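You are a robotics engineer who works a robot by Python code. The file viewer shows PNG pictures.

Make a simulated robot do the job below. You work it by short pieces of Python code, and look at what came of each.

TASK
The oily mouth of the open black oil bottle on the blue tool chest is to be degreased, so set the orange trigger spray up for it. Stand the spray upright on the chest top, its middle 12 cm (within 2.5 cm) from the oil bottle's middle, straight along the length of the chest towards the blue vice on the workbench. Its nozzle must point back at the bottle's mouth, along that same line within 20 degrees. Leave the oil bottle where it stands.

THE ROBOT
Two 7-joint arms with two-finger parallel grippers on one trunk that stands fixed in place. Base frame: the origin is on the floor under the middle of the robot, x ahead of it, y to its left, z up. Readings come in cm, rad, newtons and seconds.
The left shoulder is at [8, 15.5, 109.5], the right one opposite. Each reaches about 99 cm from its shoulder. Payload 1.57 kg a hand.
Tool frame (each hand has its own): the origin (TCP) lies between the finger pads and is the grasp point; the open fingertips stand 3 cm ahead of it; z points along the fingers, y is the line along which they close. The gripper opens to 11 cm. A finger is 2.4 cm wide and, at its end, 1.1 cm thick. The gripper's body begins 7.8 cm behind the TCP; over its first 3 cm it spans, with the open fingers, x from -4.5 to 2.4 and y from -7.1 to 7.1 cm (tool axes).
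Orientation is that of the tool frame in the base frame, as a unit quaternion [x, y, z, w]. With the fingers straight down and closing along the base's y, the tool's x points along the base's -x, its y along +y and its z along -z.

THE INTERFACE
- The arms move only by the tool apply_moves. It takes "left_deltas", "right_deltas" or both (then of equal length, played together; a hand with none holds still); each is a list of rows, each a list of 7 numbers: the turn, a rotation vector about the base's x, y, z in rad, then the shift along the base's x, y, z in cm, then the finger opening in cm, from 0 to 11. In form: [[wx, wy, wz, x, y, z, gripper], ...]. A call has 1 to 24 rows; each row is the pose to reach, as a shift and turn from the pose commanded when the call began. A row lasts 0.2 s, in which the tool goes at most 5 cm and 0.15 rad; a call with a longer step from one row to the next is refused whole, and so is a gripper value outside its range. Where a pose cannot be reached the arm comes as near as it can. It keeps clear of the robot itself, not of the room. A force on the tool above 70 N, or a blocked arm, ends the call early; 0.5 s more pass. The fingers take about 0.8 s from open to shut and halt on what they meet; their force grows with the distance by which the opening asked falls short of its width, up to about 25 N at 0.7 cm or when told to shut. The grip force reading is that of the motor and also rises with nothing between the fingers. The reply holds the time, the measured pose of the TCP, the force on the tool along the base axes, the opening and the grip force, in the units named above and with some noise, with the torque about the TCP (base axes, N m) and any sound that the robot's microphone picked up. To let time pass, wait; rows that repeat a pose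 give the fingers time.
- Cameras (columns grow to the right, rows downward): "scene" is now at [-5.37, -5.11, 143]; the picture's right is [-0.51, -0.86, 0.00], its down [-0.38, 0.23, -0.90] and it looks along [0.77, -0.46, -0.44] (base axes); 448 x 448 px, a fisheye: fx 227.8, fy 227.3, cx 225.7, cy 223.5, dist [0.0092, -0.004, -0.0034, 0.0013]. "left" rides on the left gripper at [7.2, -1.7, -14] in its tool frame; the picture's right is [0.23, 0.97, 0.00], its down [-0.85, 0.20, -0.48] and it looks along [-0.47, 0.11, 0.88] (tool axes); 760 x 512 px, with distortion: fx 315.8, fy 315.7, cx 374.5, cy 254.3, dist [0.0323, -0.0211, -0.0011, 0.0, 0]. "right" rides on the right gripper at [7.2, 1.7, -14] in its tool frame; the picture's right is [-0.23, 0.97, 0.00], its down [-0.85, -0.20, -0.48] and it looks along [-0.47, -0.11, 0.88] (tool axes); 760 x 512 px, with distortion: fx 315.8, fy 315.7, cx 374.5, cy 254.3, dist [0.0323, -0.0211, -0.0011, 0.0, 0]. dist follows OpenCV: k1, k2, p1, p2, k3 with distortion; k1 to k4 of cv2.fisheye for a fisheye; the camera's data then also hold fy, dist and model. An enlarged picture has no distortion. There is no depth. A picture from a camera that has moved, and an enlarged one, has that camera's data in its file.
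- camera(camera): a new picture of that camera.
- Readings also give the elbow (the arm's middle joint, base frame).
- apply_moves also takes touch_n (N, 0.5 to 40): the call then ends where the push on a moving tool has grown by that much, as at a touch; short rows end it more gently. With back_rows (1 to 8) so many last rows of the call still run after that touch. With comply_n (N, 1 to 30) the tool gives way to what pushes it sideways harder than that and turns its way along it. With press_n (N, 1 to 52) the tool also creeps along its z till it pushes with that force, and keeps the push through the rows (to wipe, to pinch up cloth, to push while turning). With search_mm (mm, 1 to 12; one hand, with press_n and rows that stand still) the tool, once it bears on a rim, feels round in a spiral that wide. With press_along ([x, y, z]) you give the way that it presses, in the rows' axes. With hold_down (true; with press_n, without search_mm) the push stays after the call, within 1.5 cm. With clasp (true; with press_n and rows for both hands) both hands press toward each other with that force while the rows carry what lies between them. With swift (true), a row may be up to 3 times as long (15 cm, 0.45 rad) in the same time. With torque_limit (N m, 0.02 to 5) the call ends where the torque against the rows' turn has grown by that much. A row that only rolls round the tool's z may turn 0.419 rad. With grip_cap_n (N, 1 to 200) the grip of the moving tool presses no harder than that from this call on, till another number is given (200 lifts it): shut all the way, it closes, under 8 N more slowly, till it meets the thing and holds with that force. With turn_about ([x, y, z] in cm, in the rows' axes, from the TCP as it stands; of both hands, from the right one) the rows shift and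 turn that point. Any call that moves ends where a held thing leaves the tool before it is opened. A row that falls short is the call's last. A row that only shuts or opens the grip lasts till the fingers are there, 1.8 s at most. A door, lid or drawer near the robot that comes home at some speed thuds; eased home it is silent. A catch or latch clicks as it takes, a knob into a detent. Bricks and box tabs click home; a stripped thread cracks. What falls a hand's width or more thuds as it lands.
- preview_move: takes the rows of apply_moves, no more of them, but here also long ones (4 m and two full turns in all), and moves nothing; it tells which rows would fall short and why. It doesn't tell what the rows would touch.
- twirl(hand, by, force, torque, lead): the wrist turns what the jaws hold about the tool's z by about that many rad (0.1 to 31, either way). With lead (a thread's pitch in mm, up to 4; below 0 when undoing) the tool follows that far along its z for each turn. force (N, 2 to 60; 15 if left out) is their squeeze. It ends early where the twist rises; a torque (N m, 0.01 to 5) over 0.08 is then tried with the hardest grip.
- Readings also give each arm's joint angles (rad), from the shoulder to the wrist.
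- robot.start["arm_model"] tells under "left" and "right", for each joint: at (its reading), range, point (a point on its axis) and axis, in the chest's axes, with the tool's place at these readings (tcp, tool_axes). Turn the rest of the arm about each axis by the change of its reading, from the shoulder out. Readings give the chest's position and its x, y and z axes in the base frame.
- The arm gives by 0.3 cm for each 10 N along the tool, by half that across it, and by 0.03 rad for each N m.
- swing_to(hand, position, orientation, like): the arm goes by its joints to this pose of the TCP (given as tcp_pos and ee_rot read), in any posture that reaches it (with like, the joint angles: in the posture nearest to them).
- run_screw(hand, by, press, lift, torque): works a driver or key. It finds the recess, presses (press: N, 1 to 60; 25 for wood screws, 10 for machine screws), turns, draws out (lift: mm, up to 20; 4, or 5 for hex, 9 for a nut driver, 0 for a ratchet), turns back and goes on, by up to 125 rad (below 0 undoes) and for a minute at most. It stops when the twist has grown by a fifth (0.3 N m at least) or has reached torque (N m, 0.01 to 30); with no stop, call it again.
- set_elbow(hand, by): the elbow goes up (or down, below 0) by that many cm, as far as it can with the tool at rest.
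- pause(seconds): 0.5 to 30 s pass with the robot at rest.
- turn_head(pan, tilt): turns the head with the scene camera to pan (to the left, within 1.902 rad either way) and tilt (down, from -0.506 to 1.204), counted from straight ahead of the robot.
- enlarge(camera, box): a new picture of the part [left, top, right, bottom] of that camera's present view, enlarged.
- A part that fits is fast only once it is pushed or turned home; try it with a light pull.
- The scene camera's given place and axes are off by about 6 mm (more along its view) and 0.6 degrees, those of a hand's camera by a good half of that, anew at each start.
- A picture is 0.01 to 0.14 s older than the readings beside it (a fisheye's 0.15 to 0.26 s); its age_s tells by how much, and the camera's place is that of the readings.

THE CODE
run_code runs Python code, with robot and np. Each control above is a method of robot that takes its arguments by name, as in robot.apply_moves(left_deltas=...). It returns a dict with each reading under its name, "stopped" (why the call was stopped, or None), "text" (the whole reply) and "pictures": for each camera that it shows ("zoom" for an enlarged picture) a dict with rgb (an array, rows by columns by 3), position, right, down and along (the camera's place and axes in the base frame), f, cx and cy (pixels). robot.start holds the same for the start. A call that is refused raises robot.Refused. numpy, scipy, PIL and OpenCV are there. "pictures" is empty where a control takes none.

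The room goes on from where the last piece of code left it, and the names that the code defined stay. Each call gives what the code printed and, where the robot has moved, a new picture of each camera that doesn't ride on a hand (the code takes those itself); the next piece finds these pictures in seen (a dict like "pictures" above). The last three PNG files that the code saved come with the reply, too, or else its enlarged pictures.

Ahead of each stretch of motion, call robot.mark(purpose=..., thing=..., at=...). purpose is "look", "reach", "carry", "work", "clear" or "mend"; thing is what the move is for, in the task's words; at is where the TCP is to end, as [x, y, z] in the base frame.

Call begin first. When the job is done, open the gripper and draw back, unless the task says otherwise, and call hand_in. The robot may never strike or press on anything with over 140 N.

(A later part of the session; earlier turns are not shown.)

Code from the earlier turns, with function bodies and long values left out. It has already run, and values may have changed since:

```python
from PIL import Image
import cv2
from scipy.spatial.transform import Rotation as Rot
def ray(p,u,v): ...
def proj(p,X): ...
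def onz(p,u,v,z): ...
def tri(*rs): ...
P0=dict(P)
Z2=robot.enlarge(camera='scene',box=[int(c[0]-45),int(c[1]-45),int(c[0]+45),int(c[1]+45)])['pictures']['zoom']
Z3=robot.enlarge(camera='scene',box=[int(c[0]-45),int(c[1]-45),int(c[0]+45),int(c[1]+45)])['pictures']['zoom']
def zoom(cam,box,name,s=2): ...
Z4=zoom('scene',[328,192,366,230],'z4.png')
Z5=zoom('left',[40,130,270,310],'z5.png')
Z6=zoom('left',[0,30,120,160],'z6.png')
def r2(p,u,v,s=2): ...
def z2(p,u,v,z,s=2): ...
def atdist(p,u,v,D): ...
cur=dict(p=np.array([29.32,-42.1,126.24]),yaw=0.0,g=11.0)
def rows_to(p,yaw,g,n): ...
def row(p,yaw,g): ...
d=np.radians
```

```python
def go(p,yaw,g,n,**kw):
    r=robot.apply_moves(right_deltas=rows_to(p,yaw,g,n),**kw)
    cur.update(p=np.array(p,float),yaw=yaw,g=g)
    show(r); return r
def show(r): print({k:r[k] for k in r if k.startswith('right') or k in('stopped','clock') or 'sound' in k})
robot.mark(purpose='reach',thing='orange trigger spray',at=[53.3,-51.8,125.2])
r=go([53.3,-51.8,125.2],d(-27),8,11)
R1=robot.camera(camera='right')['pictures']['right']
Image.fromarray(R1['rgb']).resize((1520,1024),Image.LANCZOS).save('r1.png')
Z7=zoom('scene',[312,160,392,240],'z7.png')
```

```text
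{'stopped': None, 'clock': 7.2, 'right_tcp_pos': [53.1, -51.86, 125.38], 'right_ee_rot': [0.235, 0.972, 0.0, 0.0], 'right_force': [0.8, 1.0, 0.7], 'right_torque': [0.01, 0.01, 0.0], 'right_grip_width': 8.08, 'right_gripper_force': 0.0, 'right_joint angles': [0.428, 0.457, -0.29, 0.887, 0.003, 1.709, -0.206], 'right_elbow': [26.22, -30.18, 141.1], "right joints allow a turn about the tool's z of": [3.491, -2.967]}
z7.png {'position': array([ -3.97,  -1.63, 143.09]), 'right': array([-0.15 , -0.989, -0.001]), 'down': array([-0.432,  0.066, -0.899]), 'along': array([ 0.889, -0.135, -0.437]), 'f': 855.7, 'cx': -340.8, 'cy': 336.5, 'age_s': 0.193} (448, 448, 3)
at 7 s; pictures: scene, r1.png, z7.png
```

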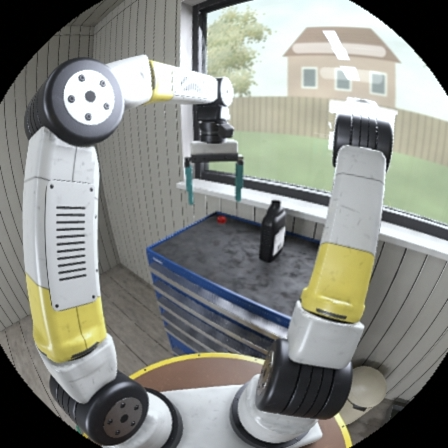

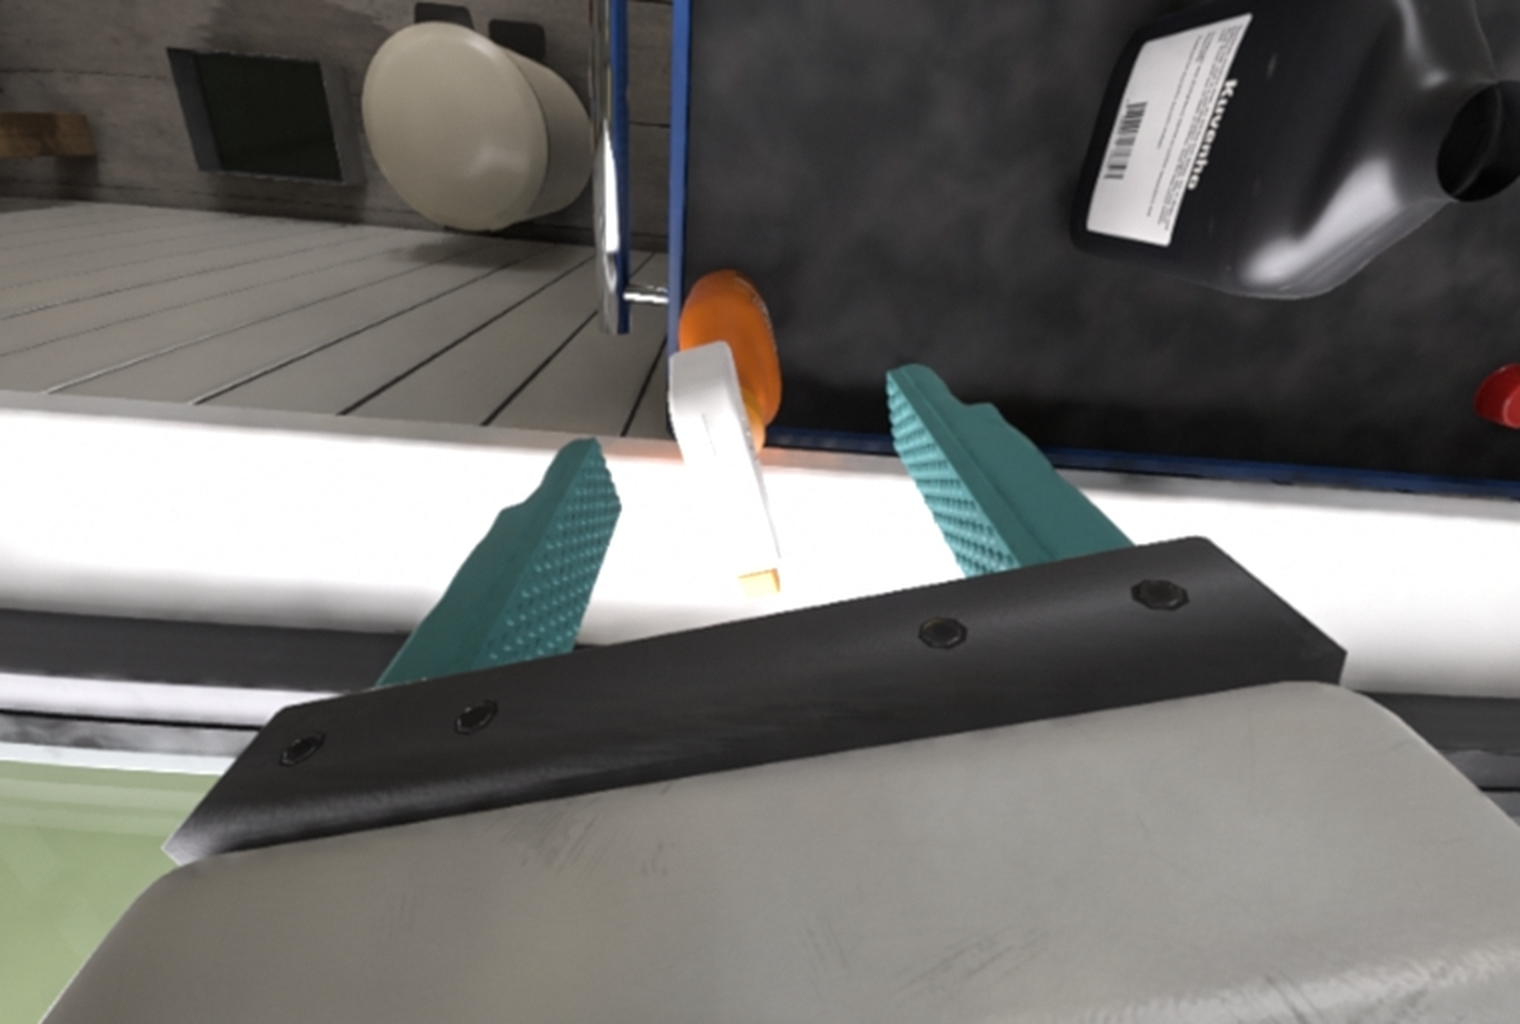

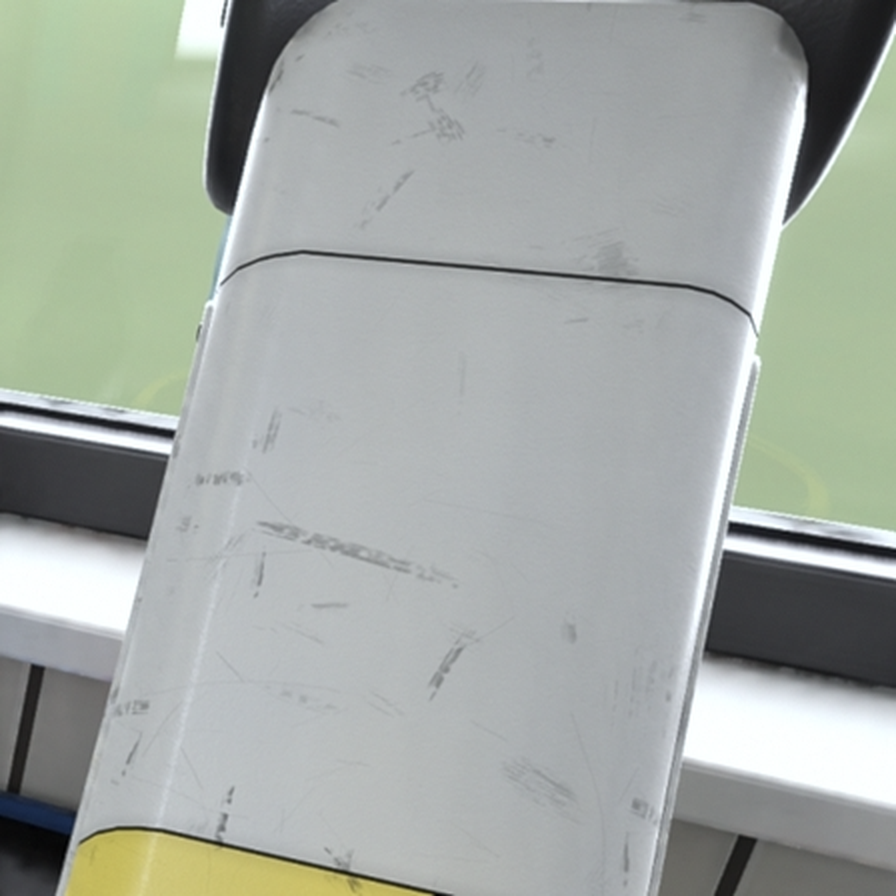

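```python
Z8=zoom('right',[280,125,450,310],'z8.png')
Z9=zoom('right',[520,0,760,165],'z9.png')
```

```text
z8.png {'position': array([ 47.42, -47.05, 139.51]), 'right': array([0.648, 0.762, 0.   ]), 'down': array([ 0.669, -0.569,  0.479]), 'along': array([ 0.365, -0.31 , -0.878]), 'f': 875.8, 'cx': 406.0, 'cy': 356.4, 'age_s': 0.023} (511, 760, 3)
z9.png {'position': array([ 47.42, -47.05, 139.51]), 'right': array([0.648, 0.762, 0.   ]), 'down': array([ 0.669, -0.569,  0.479]), 'along': array([ 0.365, -0.31 , -0.878]), 'f': 922.9, 'cx': -413.6, 'cy': 767.8, 'age_s': 0.023} (511, 760, 3)
at 7 s; pictures: z8.png, z9.png
```

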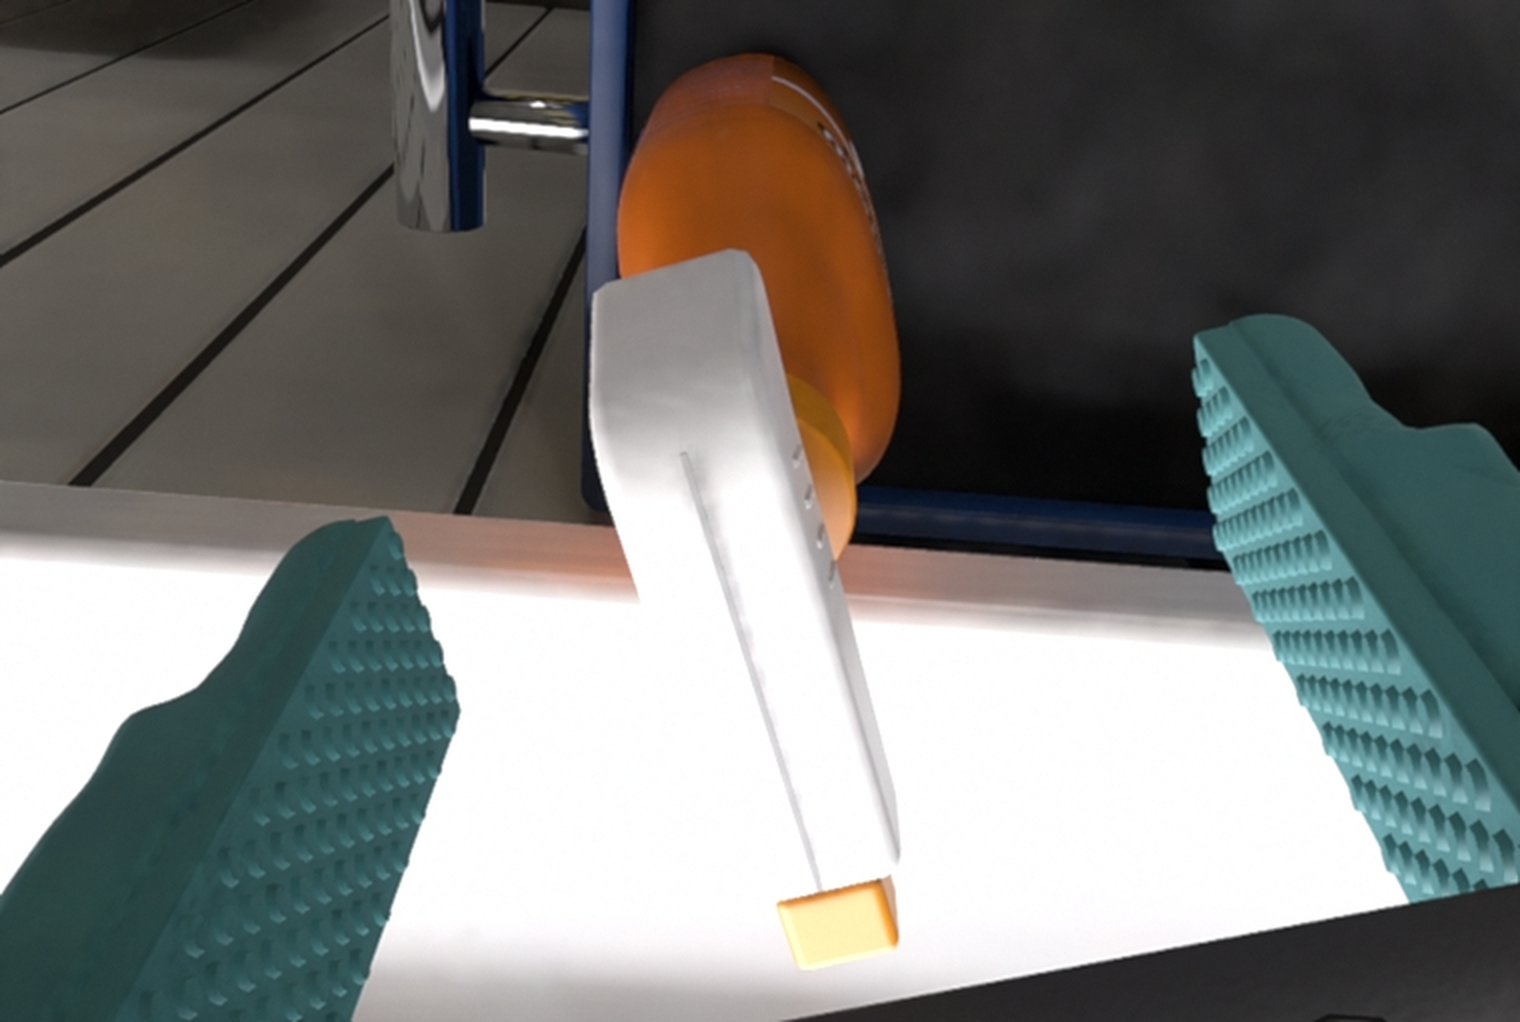

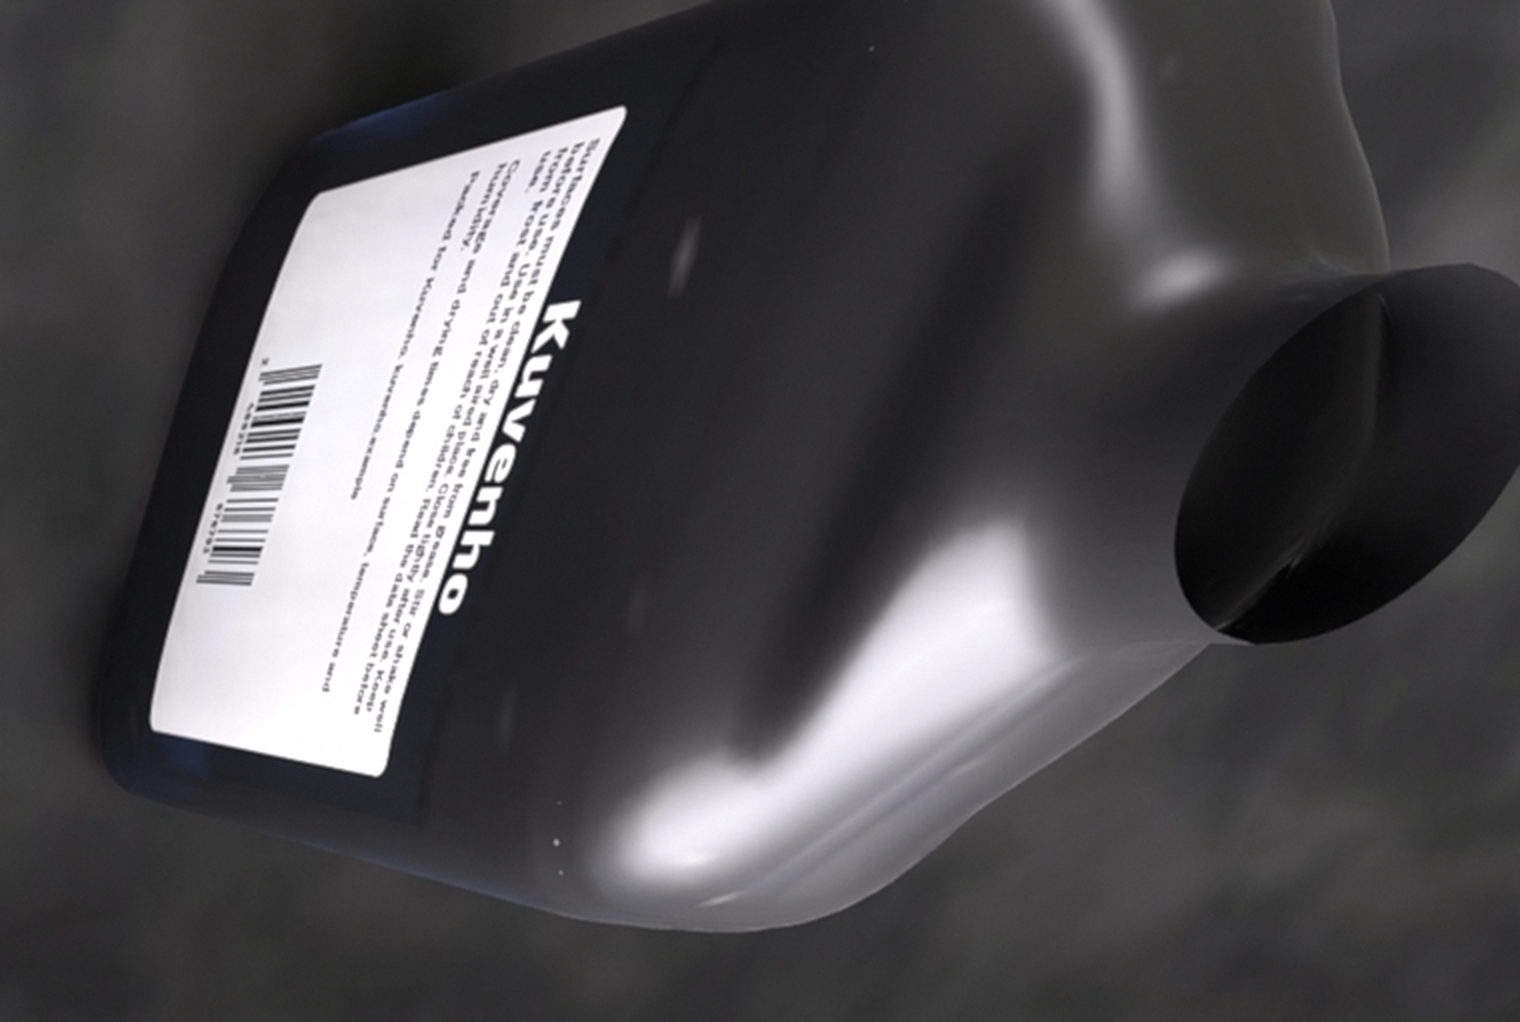

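```python
from scipy.optimize import least_squares
cam={'Z2':(Z2,0),'Z3':(Z3,0),'Z4':(Z4,0),'Z5':(Z5,1),'Z6':(Z6,1),'Z8':(Z8,2),'Z9':(Z9,2),'R0':(P0['right'],2),'S0':(P0['scene'],0),'L0':(P0['left'],1),'R1':(R1,2)}
obs=dict(mouth=[('Z5',380,815),('Z3',461,148),('Z9',1362,455)],
 lBL=[('Z5',1033,205),('Z3',434,657),('Z9',314,193)],lTL=[('Z3',454,461),('Z9',627,106)],lTR=[('Z3',550,378),('Z9',383,777)],lBR=[('Z3',529,566),('Z9',149,728)],
 band=[('Z6',30,340),('Z2',303,609),('Z8',773,77)],gR=[('Z4',493,367),('Z8',684,453)],gF=[('Z4',421,250),('Z8',819,888)],
 hL=[('Z4',398,565),('Z8',742,251)],hR=[('Z4',520,570),('Z8',597,290)],
 dt=[('Z6',150,550),('Z2',260,590)],db=[('Z6',262,545),('Z2',258,616)],lc=[('Z6',246,346),('Z2',289,658)],
 s1=[('Z5',1020,263),('Z3',400,559)],s2=[('Z5',1130,376),('Z3',329,539)])
def corr(p,e):
    B=np.stack([p['right'],p['down'],p['along']],1); q=dict(p)
    q['position']=p['position']+B@e[:3]; B2=B@Rot.from_rotvec(e[3:]).as_matrix()
    q['right'],q['down'],q['along']=B2.T; return q
names=list(obs)
X0=np.array([tri(*[r2(cam[c][0],u,v) for c,u,v in obs[n]])[0] for n in names])
sig=np.array([[.4,.4,.7,.007,.007,.007],[.22,.22,.35,.004,.004,.004],[.22,.22,.35,.004,.004,.004]])
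def res(x):
    E=x[:18].reshape(3,6);X=x[18:].reshape(-1,3);out=list((E/sig).ravel())
    for n,Xi in zip(names,X):
        for c,u,v in obs[n]:
            o,dd=r2(corr(cam[c][0],E[cam[c][1]]),u,v); w=Xi-o
            out+=list(np.cross(w/np.linalg.norm(w),dd)/0.0015)
    return np.array(out)
s=least_squares(res,np.r_[np.zeros(18),X0.ravel()])
E=s.x[:18].reshape(3,6);X=dict(zip(names,s.x[18:].reshape(-1,3)))
print(s.cost,E)
for n,x0 in zip(names,X0): print(n,x0,X[n])
g=X['gF']-X['gR'];print('yaw',np.degrees(np.arctan2(g[1],g[0])))
C={k:corr(p,E[i]) for k,(p,i) in cam.items()}
for nm,p in (('raw',Z8),('corr',C['Z8'])):
    f=[z2(p,*q,122.38) for q in [(1197,335),(387,518),(460,710),(1215,535)]]; print(nm,f,np.mean(f,0))
```

```text
5.942436806999865 [[ 0.408  0.074 -0.213  0.003  0.007  0.005]
 [ 0.098 -0.172 -0.199  0.003  0.     0.001]
 [ 0.213  0.144  0.129 -0.001  0.     0.002]]
mouth [ 62.038 -28.9   117.278] [ 61.913 -29.365 117.394]
lBL [ 57.033 -27.95   99.365] [ 56.906 -28.3    99.51 ]
lTL [ 57.009 -27.701 107.221] [ 56.937 -28.325 107.554]
lTR [ 63.406 -33.839 106.877] [ 63.161 -34.39  107.352]
lBR [ 63.304 -33.901  98.617] [ 63.164 -34.381  99.087]
band [ 51.895 -51.124 100.659] [ 51.726 -51.476 100.614]
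gR [ 52.57  -52.748 118.705] [ 52.481 -53.166 118.756]
gF [ 58.576 -55.557 118.974] [ 58.36  -55.952 119.132]
hL [ 51.846 -51.266 114.665] [ 51.737 -51.709 114.735]
hR [ 50.849 -53.16  114.929] [ 50.782 -53.599 114.923]
dt [ 54.727 -50.493 100.256] [ 54.44  -51.29  100.018]
db [ 54.76  -50.707  98.61 ] [ 54.454 -51.441  98.356]
lc [ 52.042 -50.68   98.039] [ 51.692 -51.371  97.815]
s1 [ 56.993 -26.057 103.96 ] [ 56.615 -26.49  104.025]
s2 [ 58.962 -24.048 103.768] [ 58.555 -24.443 103.883]
yaw -25.35657210681691
raw [array([ 53.747, -47.403, 122.38 ]), array([ 49.859, -54.993, 122.38 ]), array([ 51.959, -56.064, 122.38 ]), array([ 55.654, -48.48 , 122.38 ])] [ 52.805 -51.735 122.38 ]
corr [array([ 54.048, -47.372, 122.38 ]), array([ 50.155, -54.937, 122.38 ]), array([ 52.25 , -56.011, 122.38 ]), array([ 55.952, -48.45 , 122.38 ])] [ 53.101 -51.692 122.38 ]
at 7 s; pictures: none, as the robot has not moved
```

```python
a=np.array([np.cos(d(-25.3)),np.sin(d(-25.3)),0]); b=np.array([-a[1],a[0],0])
def onplane(p,u,v,off):
    o,dd=r2(p,u,v); t=((X['gR']+off*b-o)@b)/(dd@b); Q=o+t*dd; return np.array([(Q-X['gR'])@a,off,Q[2]])
def loc(Q): return np.array([(Q-X['gR'])@a,(Q-X['gR'])@b,Q[2]])
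print('neck',onplane(C['Z4'],378,645,0),onplane(C['Z4'],397,582,0))
print('head lower edge',onplane(C['Z4'],340,335,1.0),onplane(C['Z4'],383,480,1.2))
print('ribs',tri(r2(C['Z4'],405,390),r2(C['Z8'],796,466))[0],loc(tri(r2(C['Z4'],405,390),r2(C['Z8'],796,466))[0]),loc(tri(r2(C['Z4'],385,362),r2(C['Z8'],830,588))[0]))
for z in (113.5,114.5):
    print(z,[loc(z2(C['Z8'],*q,z)) for q in [(797,417),(830,445),(851,505),(836,558)]])
for z in (104,105): print('body',[loc(z2(C['Z8'],*q,z)) for q in [(618,230),(720,110),(880,270),(899,390),(860,480)]])
print('nozzle',loc(z2(C['Z8'],850,957,118.7)))
# overlay
def overlay(p,curves,name,s=2):
    im=cv2.resize(p['rgb'],None,fx=s,fy=s,interpolation=cv2.INTER_CUBIC).copy()
    for cv_ in curves:
        q=(proj(p,np.array(cv_))+.5)*s-.5
        cv2.polylines(im,[np.round(q).astype(np.int32)],False,(0,255,0),1,cv2.LINE_AA)
    Image.fromarray(im).save(name)
def ell(s0,z,ra,rb):
    t=np.linspace(0,2*np.pi,60)[:,None]; c=X['gR']+a*s0; c[2]=z
    return c+ra*np.cos(t)*a+rb*np.sin(t)*b
cs=[ell(1.9,114.3,1.6,1.6),ell(1.9,112.6,1.6,1.6),ell(1.0,96.8,4.0,2.5),ell(1.0,104.5,4.0,2.5)]
overlay(C['Z8'],cs,'o1.png');overlay(C['Z2'],cs,'o2.png');overlay(C['Z6'],cs,'o3.png')
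for c,q1,q2 in [('R0',(935,162),(1515,624)),('L0',(632,0),(925,515)),('R1',(672,0),(667,340))]:
    e=z2(C[c],*q2,98)-z2(C[c],*q1,98);print(c,np.degrees(np.arctan2(e[1],e[0])))
```

```text
neck [  2.268   0.    111.413] [  2.155   0.    112.984]
head lower edge [  7.254   1.    116.783] [  0.714   1.2   115.826]
ribs [ 53.787 -52.458 117.797] [  0.878   1.198 117.797] [  2.711   1.187 117.754]
113.5 [array([  1.663,   0.969, 113.5  ]), array([  2.237,   1.344, 113.5  ]), array([  3.292,   1.408, 113.5  ]), array([  4.113,   0.945, 113.5  ])]
114.5 [array([  1.331,   1.067, 114.5  ]), array([  1.883,   1.428, 114.5  ]), array([  2.897,   1.49 , 114.5  ]), array([  3.687,   1.044, 114.5  ])]
body [array([  0.103,  -2.388, 104.   ]), array([ -1.573,   0.247, 104.   ]), array([  2.259,   2.486, 104.   ]), array([  4.807,   2.255, 104.   ]), array([  6.533,   0.966, 104.   ])]
body [array([ -0.096,  -2.221, 105.   ]), array([ -1.725,   0.339, 105.   ]), array([  1.999,   2.515, 105.   ]), array([  4.475,   2.291, 105.   ]), array([  6.153,   1.038, 105.   ])]
nozzle [  8.085   0.036 118.7  ]
R0 44.44439442234758
L0 45.418089909794716
R1 -45.05633569553947
at 7 s; pictures: o1.png, o2.png, o3.png
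```

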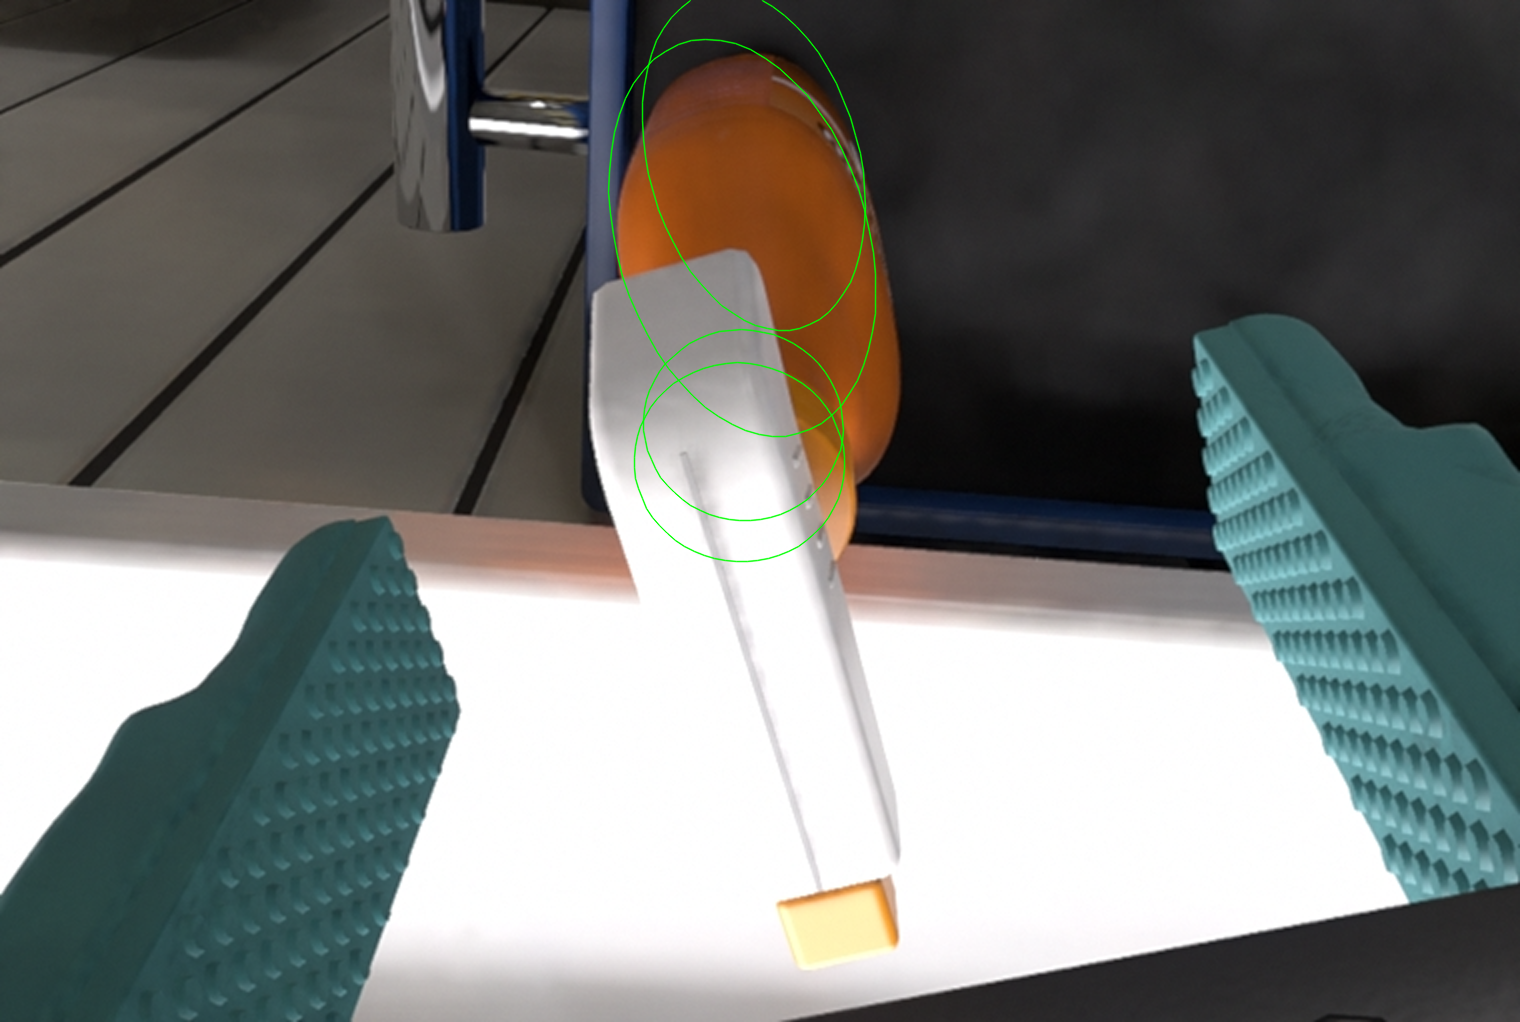

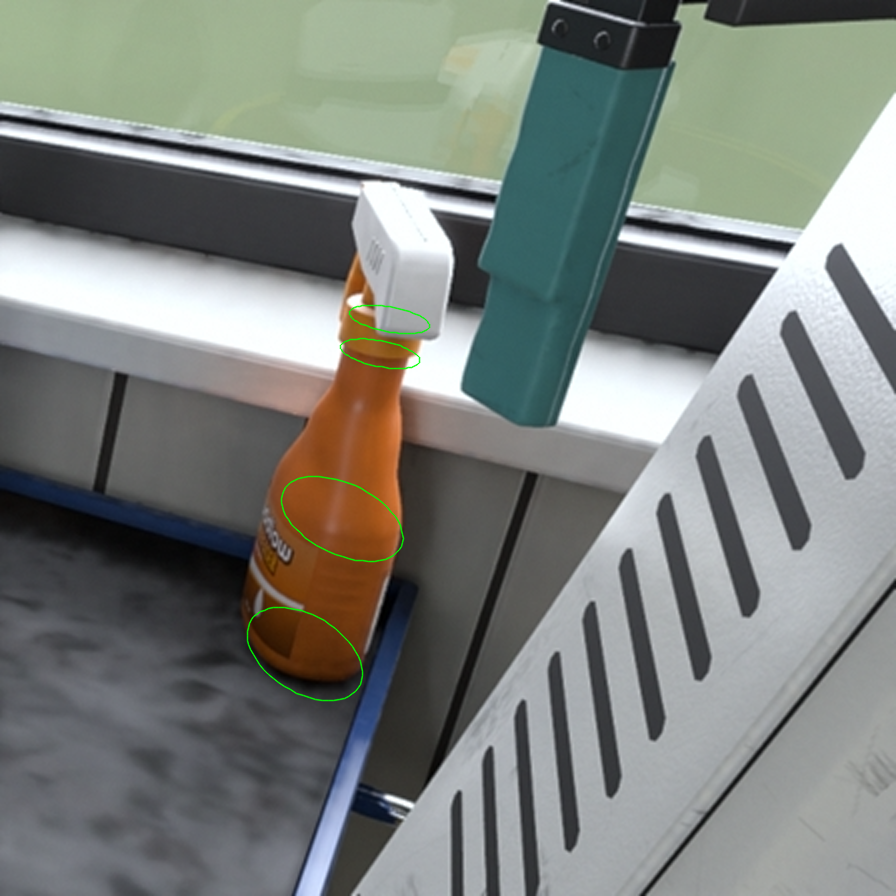

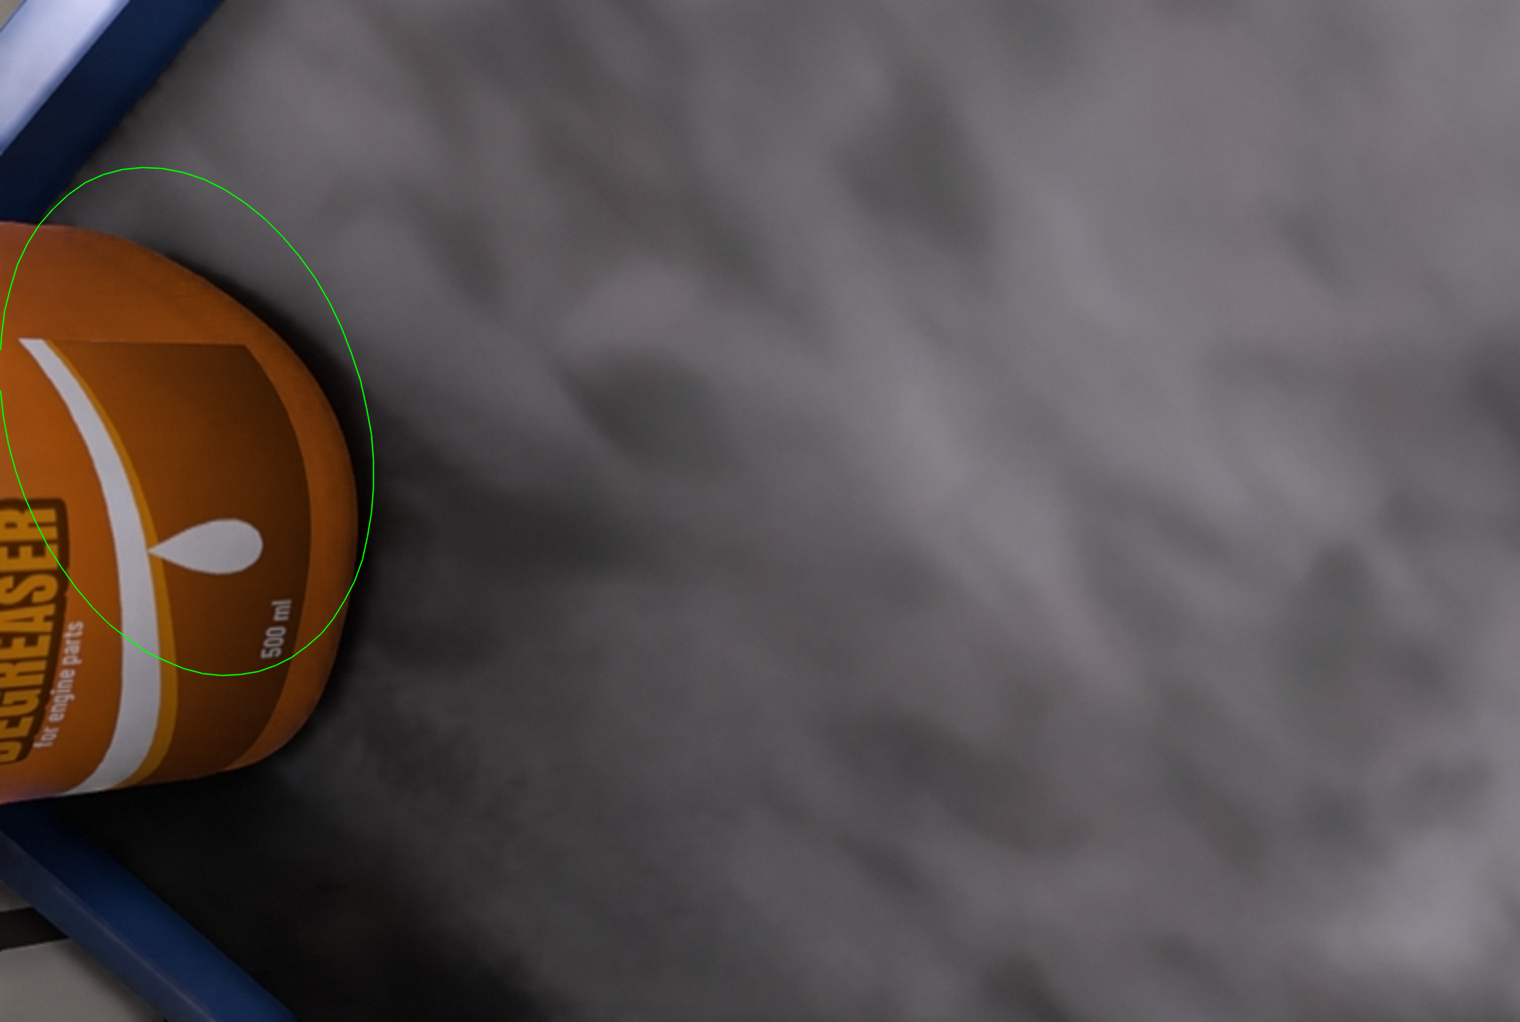

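```python
G=np.array([54.55,-54.2,117.95]); gy=d(-25.3)
robot.mark(purpose='reach',thing='orange trigger spray',at=G.tolist())
sm=lambda t:(lambda t:t*t*(3-2*t))(min(max(t,0),1))
n=7;rows=[]
for i in range(1,n+1):
    t=i/n; sl=sm(t/0.7); D=G-cur['p']
    rows.append([0,0,float((gy-cur['yaw'])*sl),float(D[0]*sl),float(D[1]*sl),float(D[2]*sm(t)),8-2.5*sm(t)])
r=robot.apply_moves(right_deltas=rows);cur.update(p=G.copy(),yaw=gy,g=5.5);show(r)
R2=robot.camera(camera='right')['pictures']['right']
Image.fromarray(R2['rgb']).resize((1520,1024),Image.LANCZOS).save('r2.png')
Z10=zoom('right',[280,130,480,340],'z10.png')
overlay(corr(Z10,E[2]),[ell(2.3,114.6,1.55,1.55),ell(2.3,104.5,4.1,2.5),[X['gR'],X['gF']]],'z10.png')
```

```text
{'stopped': None, 'clock': 9.0, 'right_tcp_pos': [54.37, -54.28, 118.08], 'right_ee_rot': [0.22, 0.975, 0.0, 0.0], 'right_force': [0.0, -0.5, 0.5], 'right_torque': [0.01, -0.02, 0.0], 'right_grip_width': 5.6, 'right_gripper_force': 0.1, 'right_joint angles': [0.463, 0.503, -0.283, 1.016, 0.012, 1.531, -0.26], 'right_elbow': [27.25, -31.5, 139.71], "right joints allow a turn about the tool's z of": [3.491, -2.967]}
z10.png {'position': array([ 48.55, -49.56, 132.01]), 'right': array([ 0.624,  0.781, -0.002]), 'down': array([ 0.685, -0.546,  0.481]), 'along': array([ 0.375, -0.302, -0.876]), 'f': 771.0, 'cx': 366.6, 'cy': 301.7, 'age_s': 0.028} (511, 760, 3)
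at 9 s; pictures: scene, r2.png, z10.png
```

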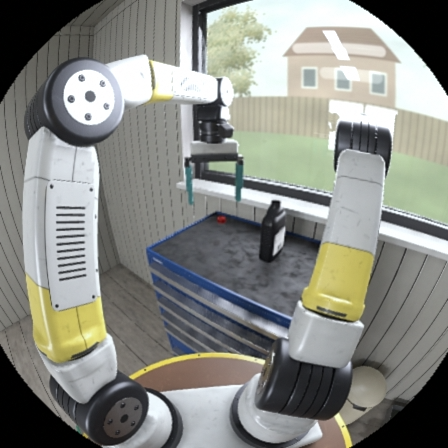

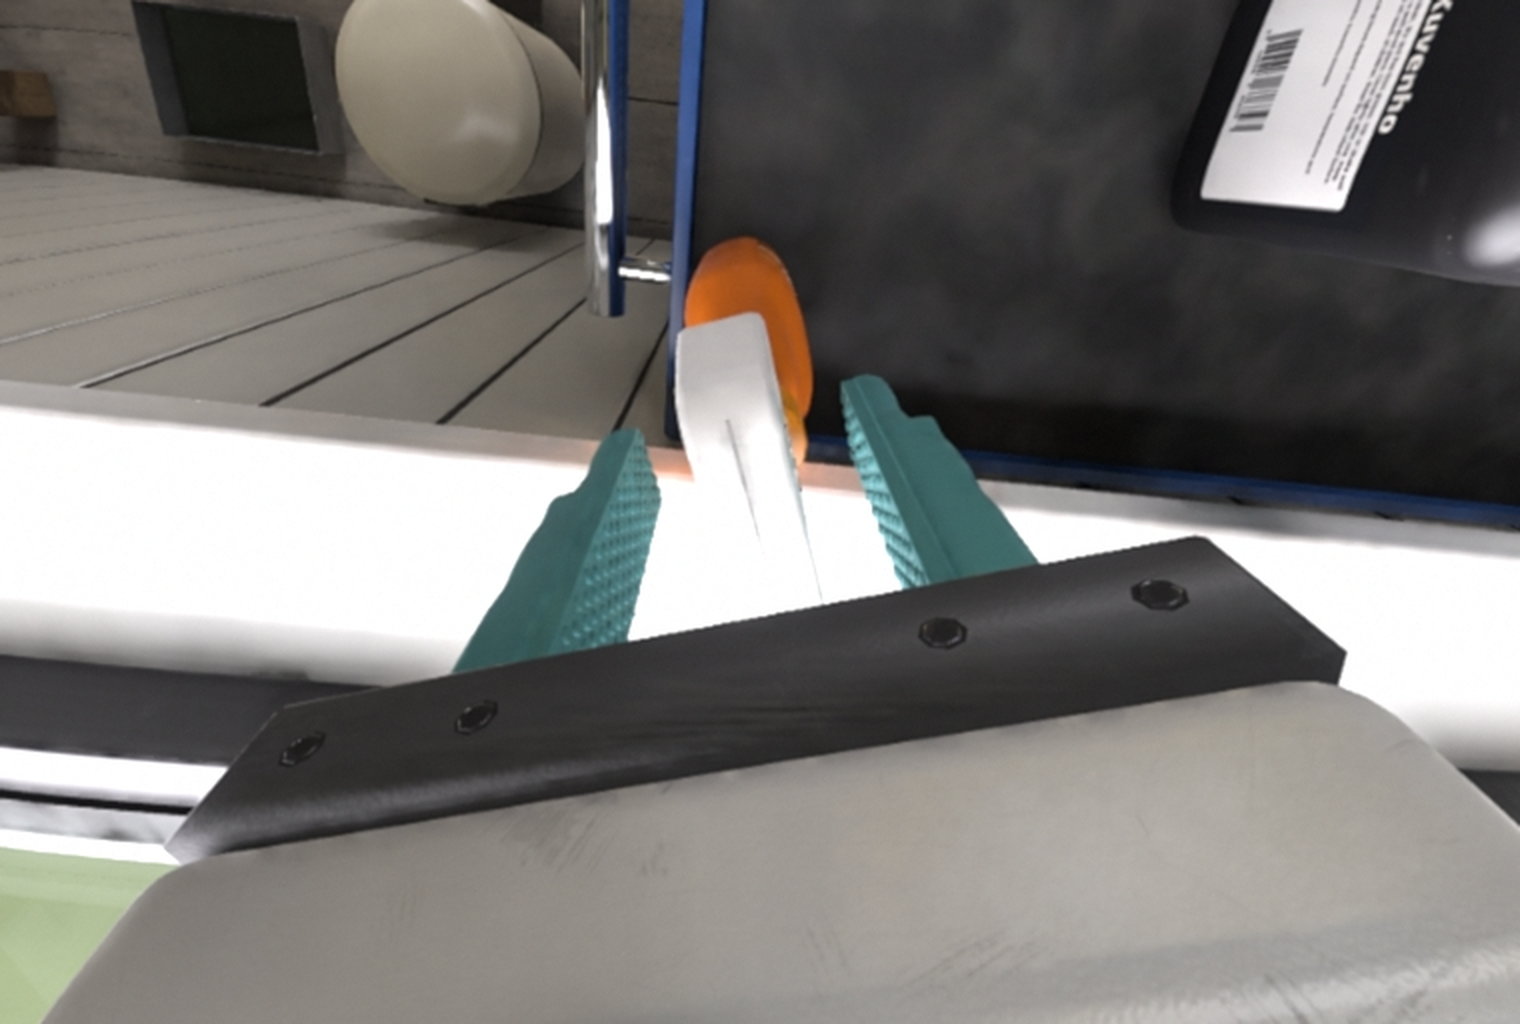

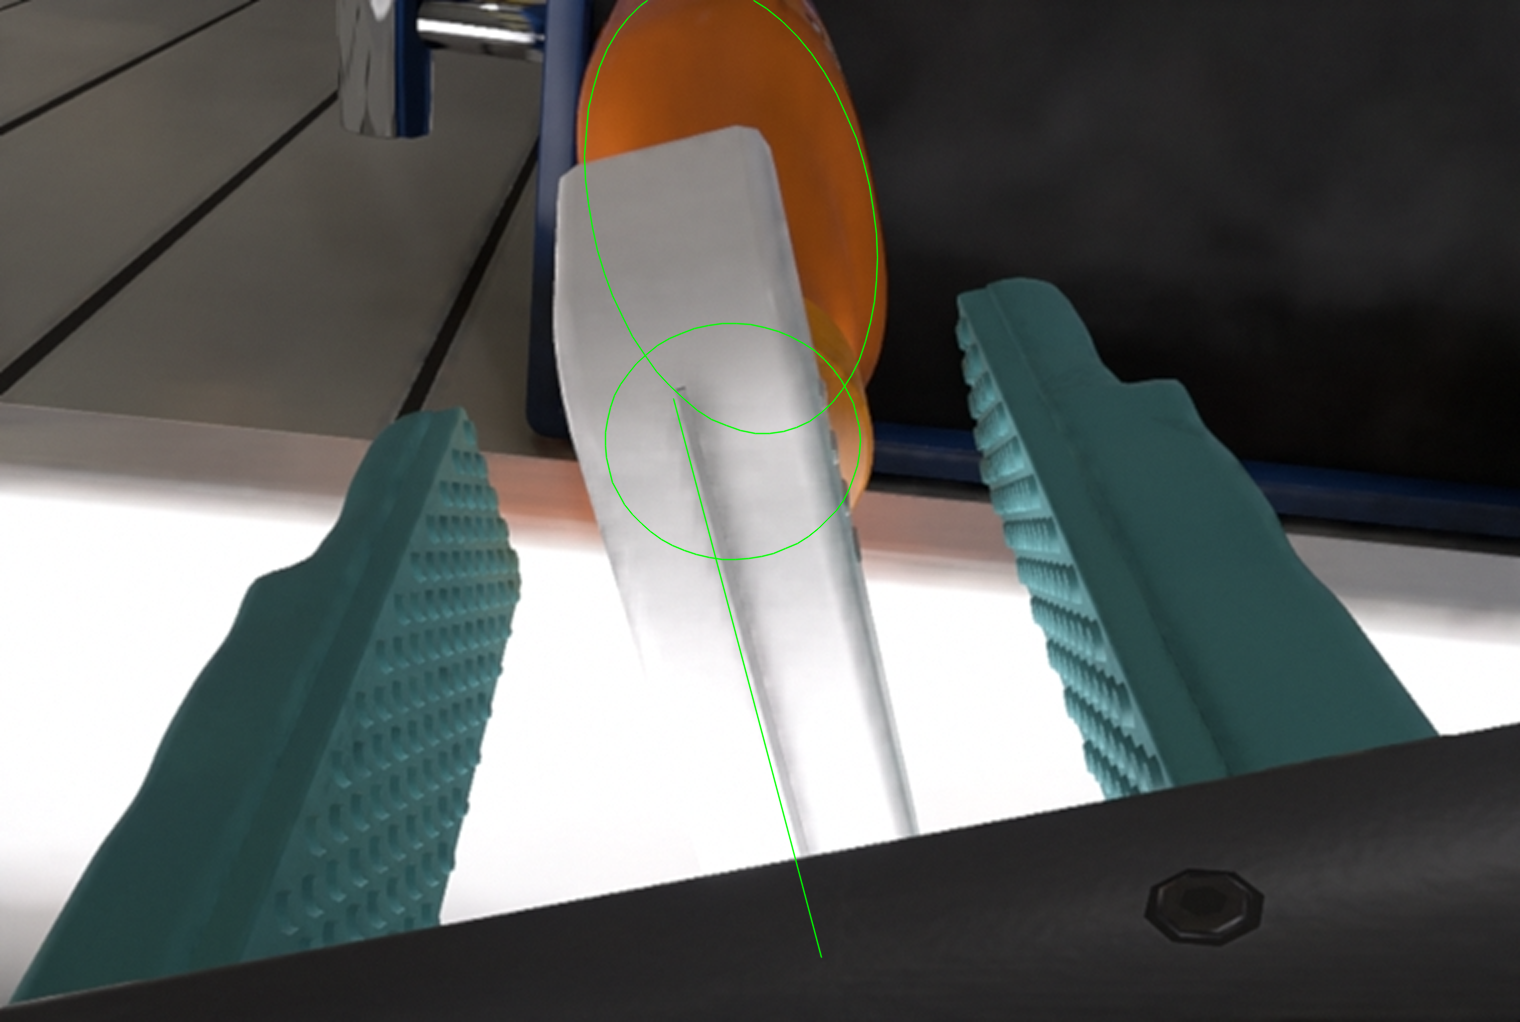

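```python
robot.mark(purpose='reach',thing='orange trigger spray',at=G.tolist())
r=robot.apply_moves(right_deltas=[[0,0,0,0,0,0,0]]);cur['g']=0;show(r)
Z11=zoom('right',[280,100,480,330],'z11.png')
```

```text
{'stopped': None, 'clock': 10.6, 'right_tcp_pos': [54.35, -54.29, 118.07], 'right_ee_rot': [0.221, 0.975, 0.001, -0.001], 'right_force': [-0.3, 1.2, -0.2], 'right_mean force': [-0.1, 0.31, 0.07], 'right_torque': [0.0, -0.02, 0.08], 'right_grip_width': 2.37, 'right_gripper_force': 24.8, 'right_joint angles': [0.464, 0.504, -0.283, 1.012, 0.014, 1.536, -0.26], 'right_elbow': [27.26, -31.26, 139.88], "right joints allow a turn about the tool's z of": [3.491, -2.967]}
z11.png {'position': array([ 48.63, -49.7 , 132.05]), 'right': array([ 0.625,  0.781, -0.002]), 'down': array([ 0.687, -0.548,  0.477]), 'along': array([ 0.371, -0.3  , -0.879]), 'f': 705.5, 'cx': 367.8, 'cy': 341.9, 'age_s': 0.033} (511, 760, 3)
at 11 s; pictures: scene, z11.png
```

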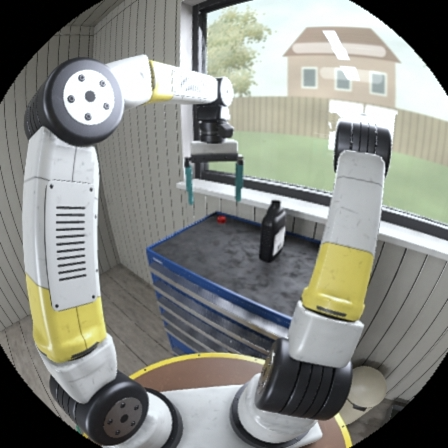

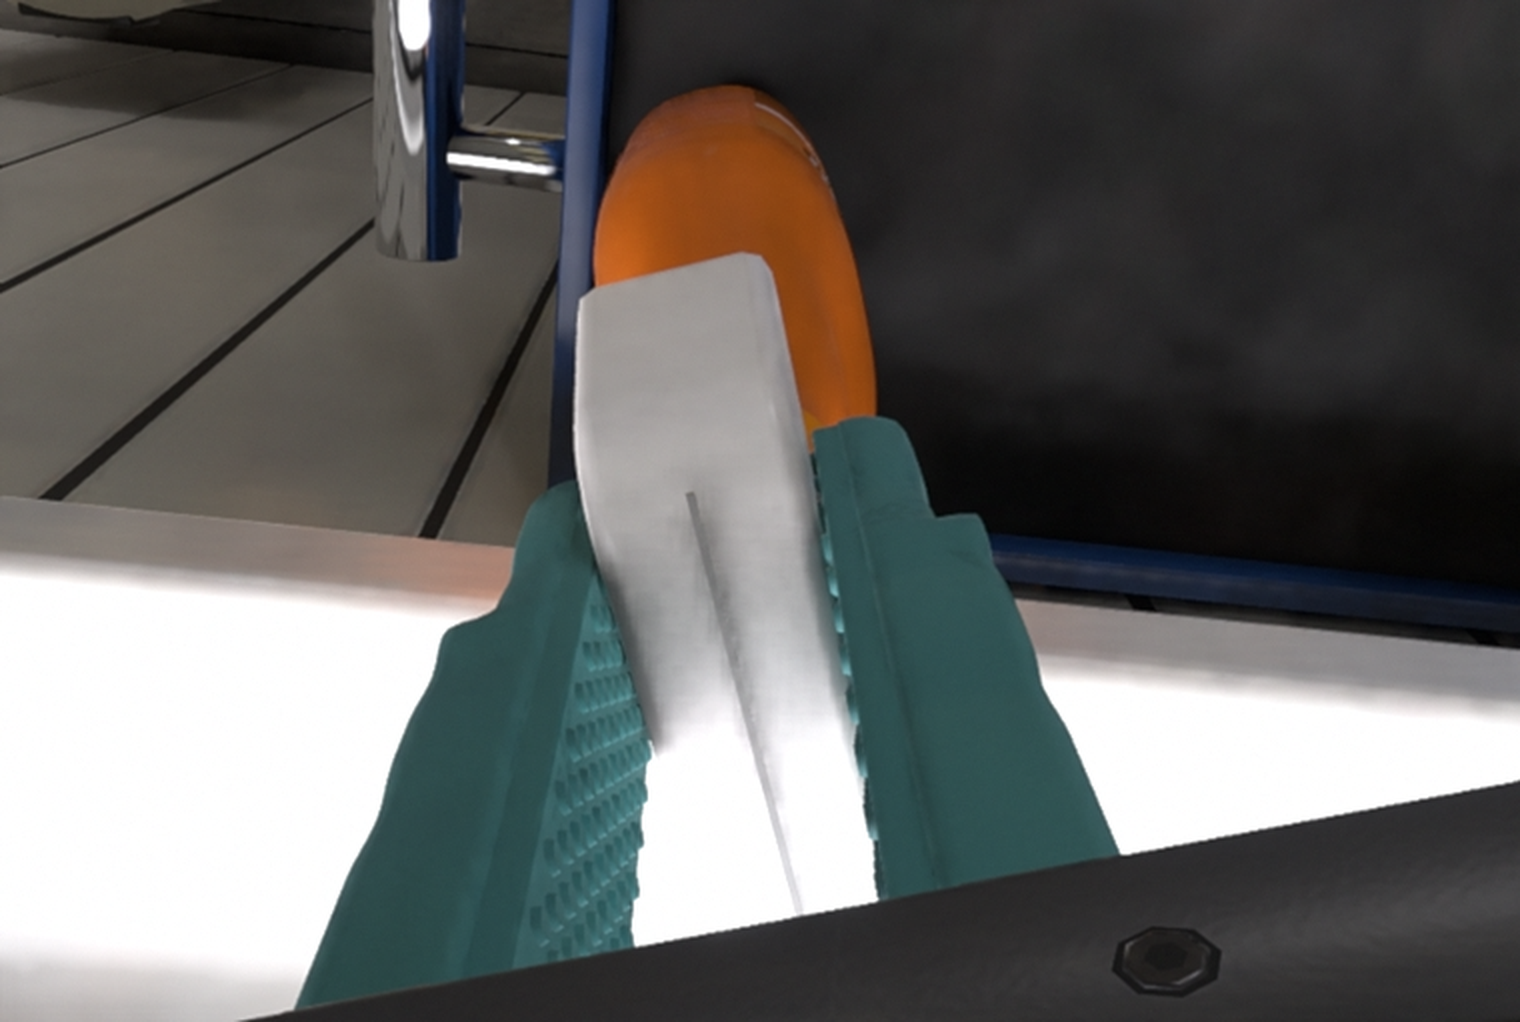

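```python
OIL=np.array([61.95,-29.3]); u=np.array([1,1])/np.sqrt(2)
T=np.r_[OIL-12.3*u,G[2]+1.0]; ty=d(45); print(T)
robot.mark(purpose='carry',thing='orange trigger spray',at=T.tolist())
n=18;rows=[];D=T-cur['p']
for i in range(1,n+1):
    t=i/n; sl=sm((t-0.08)/0.87); sr=sm((t-0.17)/0.78)
    z=3.0*sm(t/0.28)-2.0*sm((t-0.7)/0.3)
    rows.append([0,0,float((ty-cur['yaw'])*sr),float(D[0]*sl),float(D[1]*sl),float(z),0])
print(np.abs(np.diff(np.array(rows),axis=0)).max(0))
r=robot.apply_moves(right_deltas=rows);cur.update(p=T.copy(),yaw=ty);show(r)
R3=robot.camera(camera='right')['pictures']['right']
Image.fromarray(R3['rgb']).resize((1520,1024),Image.LANCZOS).save('r3.png')
L3=robot.camera(camera='left')['pictures']['left']
Image.fromarray(L3['rgb']).resize((1520,1024),Image.LANCZOS).save('l3.png')
Z12=zoom('scene',[245,180,355,290],'z12.png')
```

```text
[ 53.253 -37.997 118.95 ]
[0.    0.    0.13  0.124 1.549 0.881 0.   ]
{'stopped': None, 'clock': 14.5, 'right_tcp_pos': [52.9, -37.97, 119.18], 'right_ee_rot': [-0.38, 0.925, 0.0, -0.001], 'right_force': [-0.6, -0.2, -4.4], 'right_torque': [-0.02, 0.03, -0.02], 'right_grip_width': 2.37, 'right_gripper_force': 25.1, 'right_joint angles': [0.321, 0.227, -0.044, 1.456, -0.143, 1.401, -1.124], 'right_elbow': [20.04, -25.58, 145.64], "right joints allow a turn about the tool's z of": [4.712, -1.92]}
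z12.png {'position': array([ -3.95,  -1.61, 143.09]), 'right': array([-0.15 , -0.989, -0.001]), 'down': array([-0.432,  0.066, -0.899]), 'along': array([ 0.889, -0.135, -0.438]), 'f': 783.2, 'cx': -66.7, 'cy': 176.3, 'age_s': 0.182} (448, 448, 3)
at 15 s; pictures: scene, r3.png, l3.png, z12.png
```

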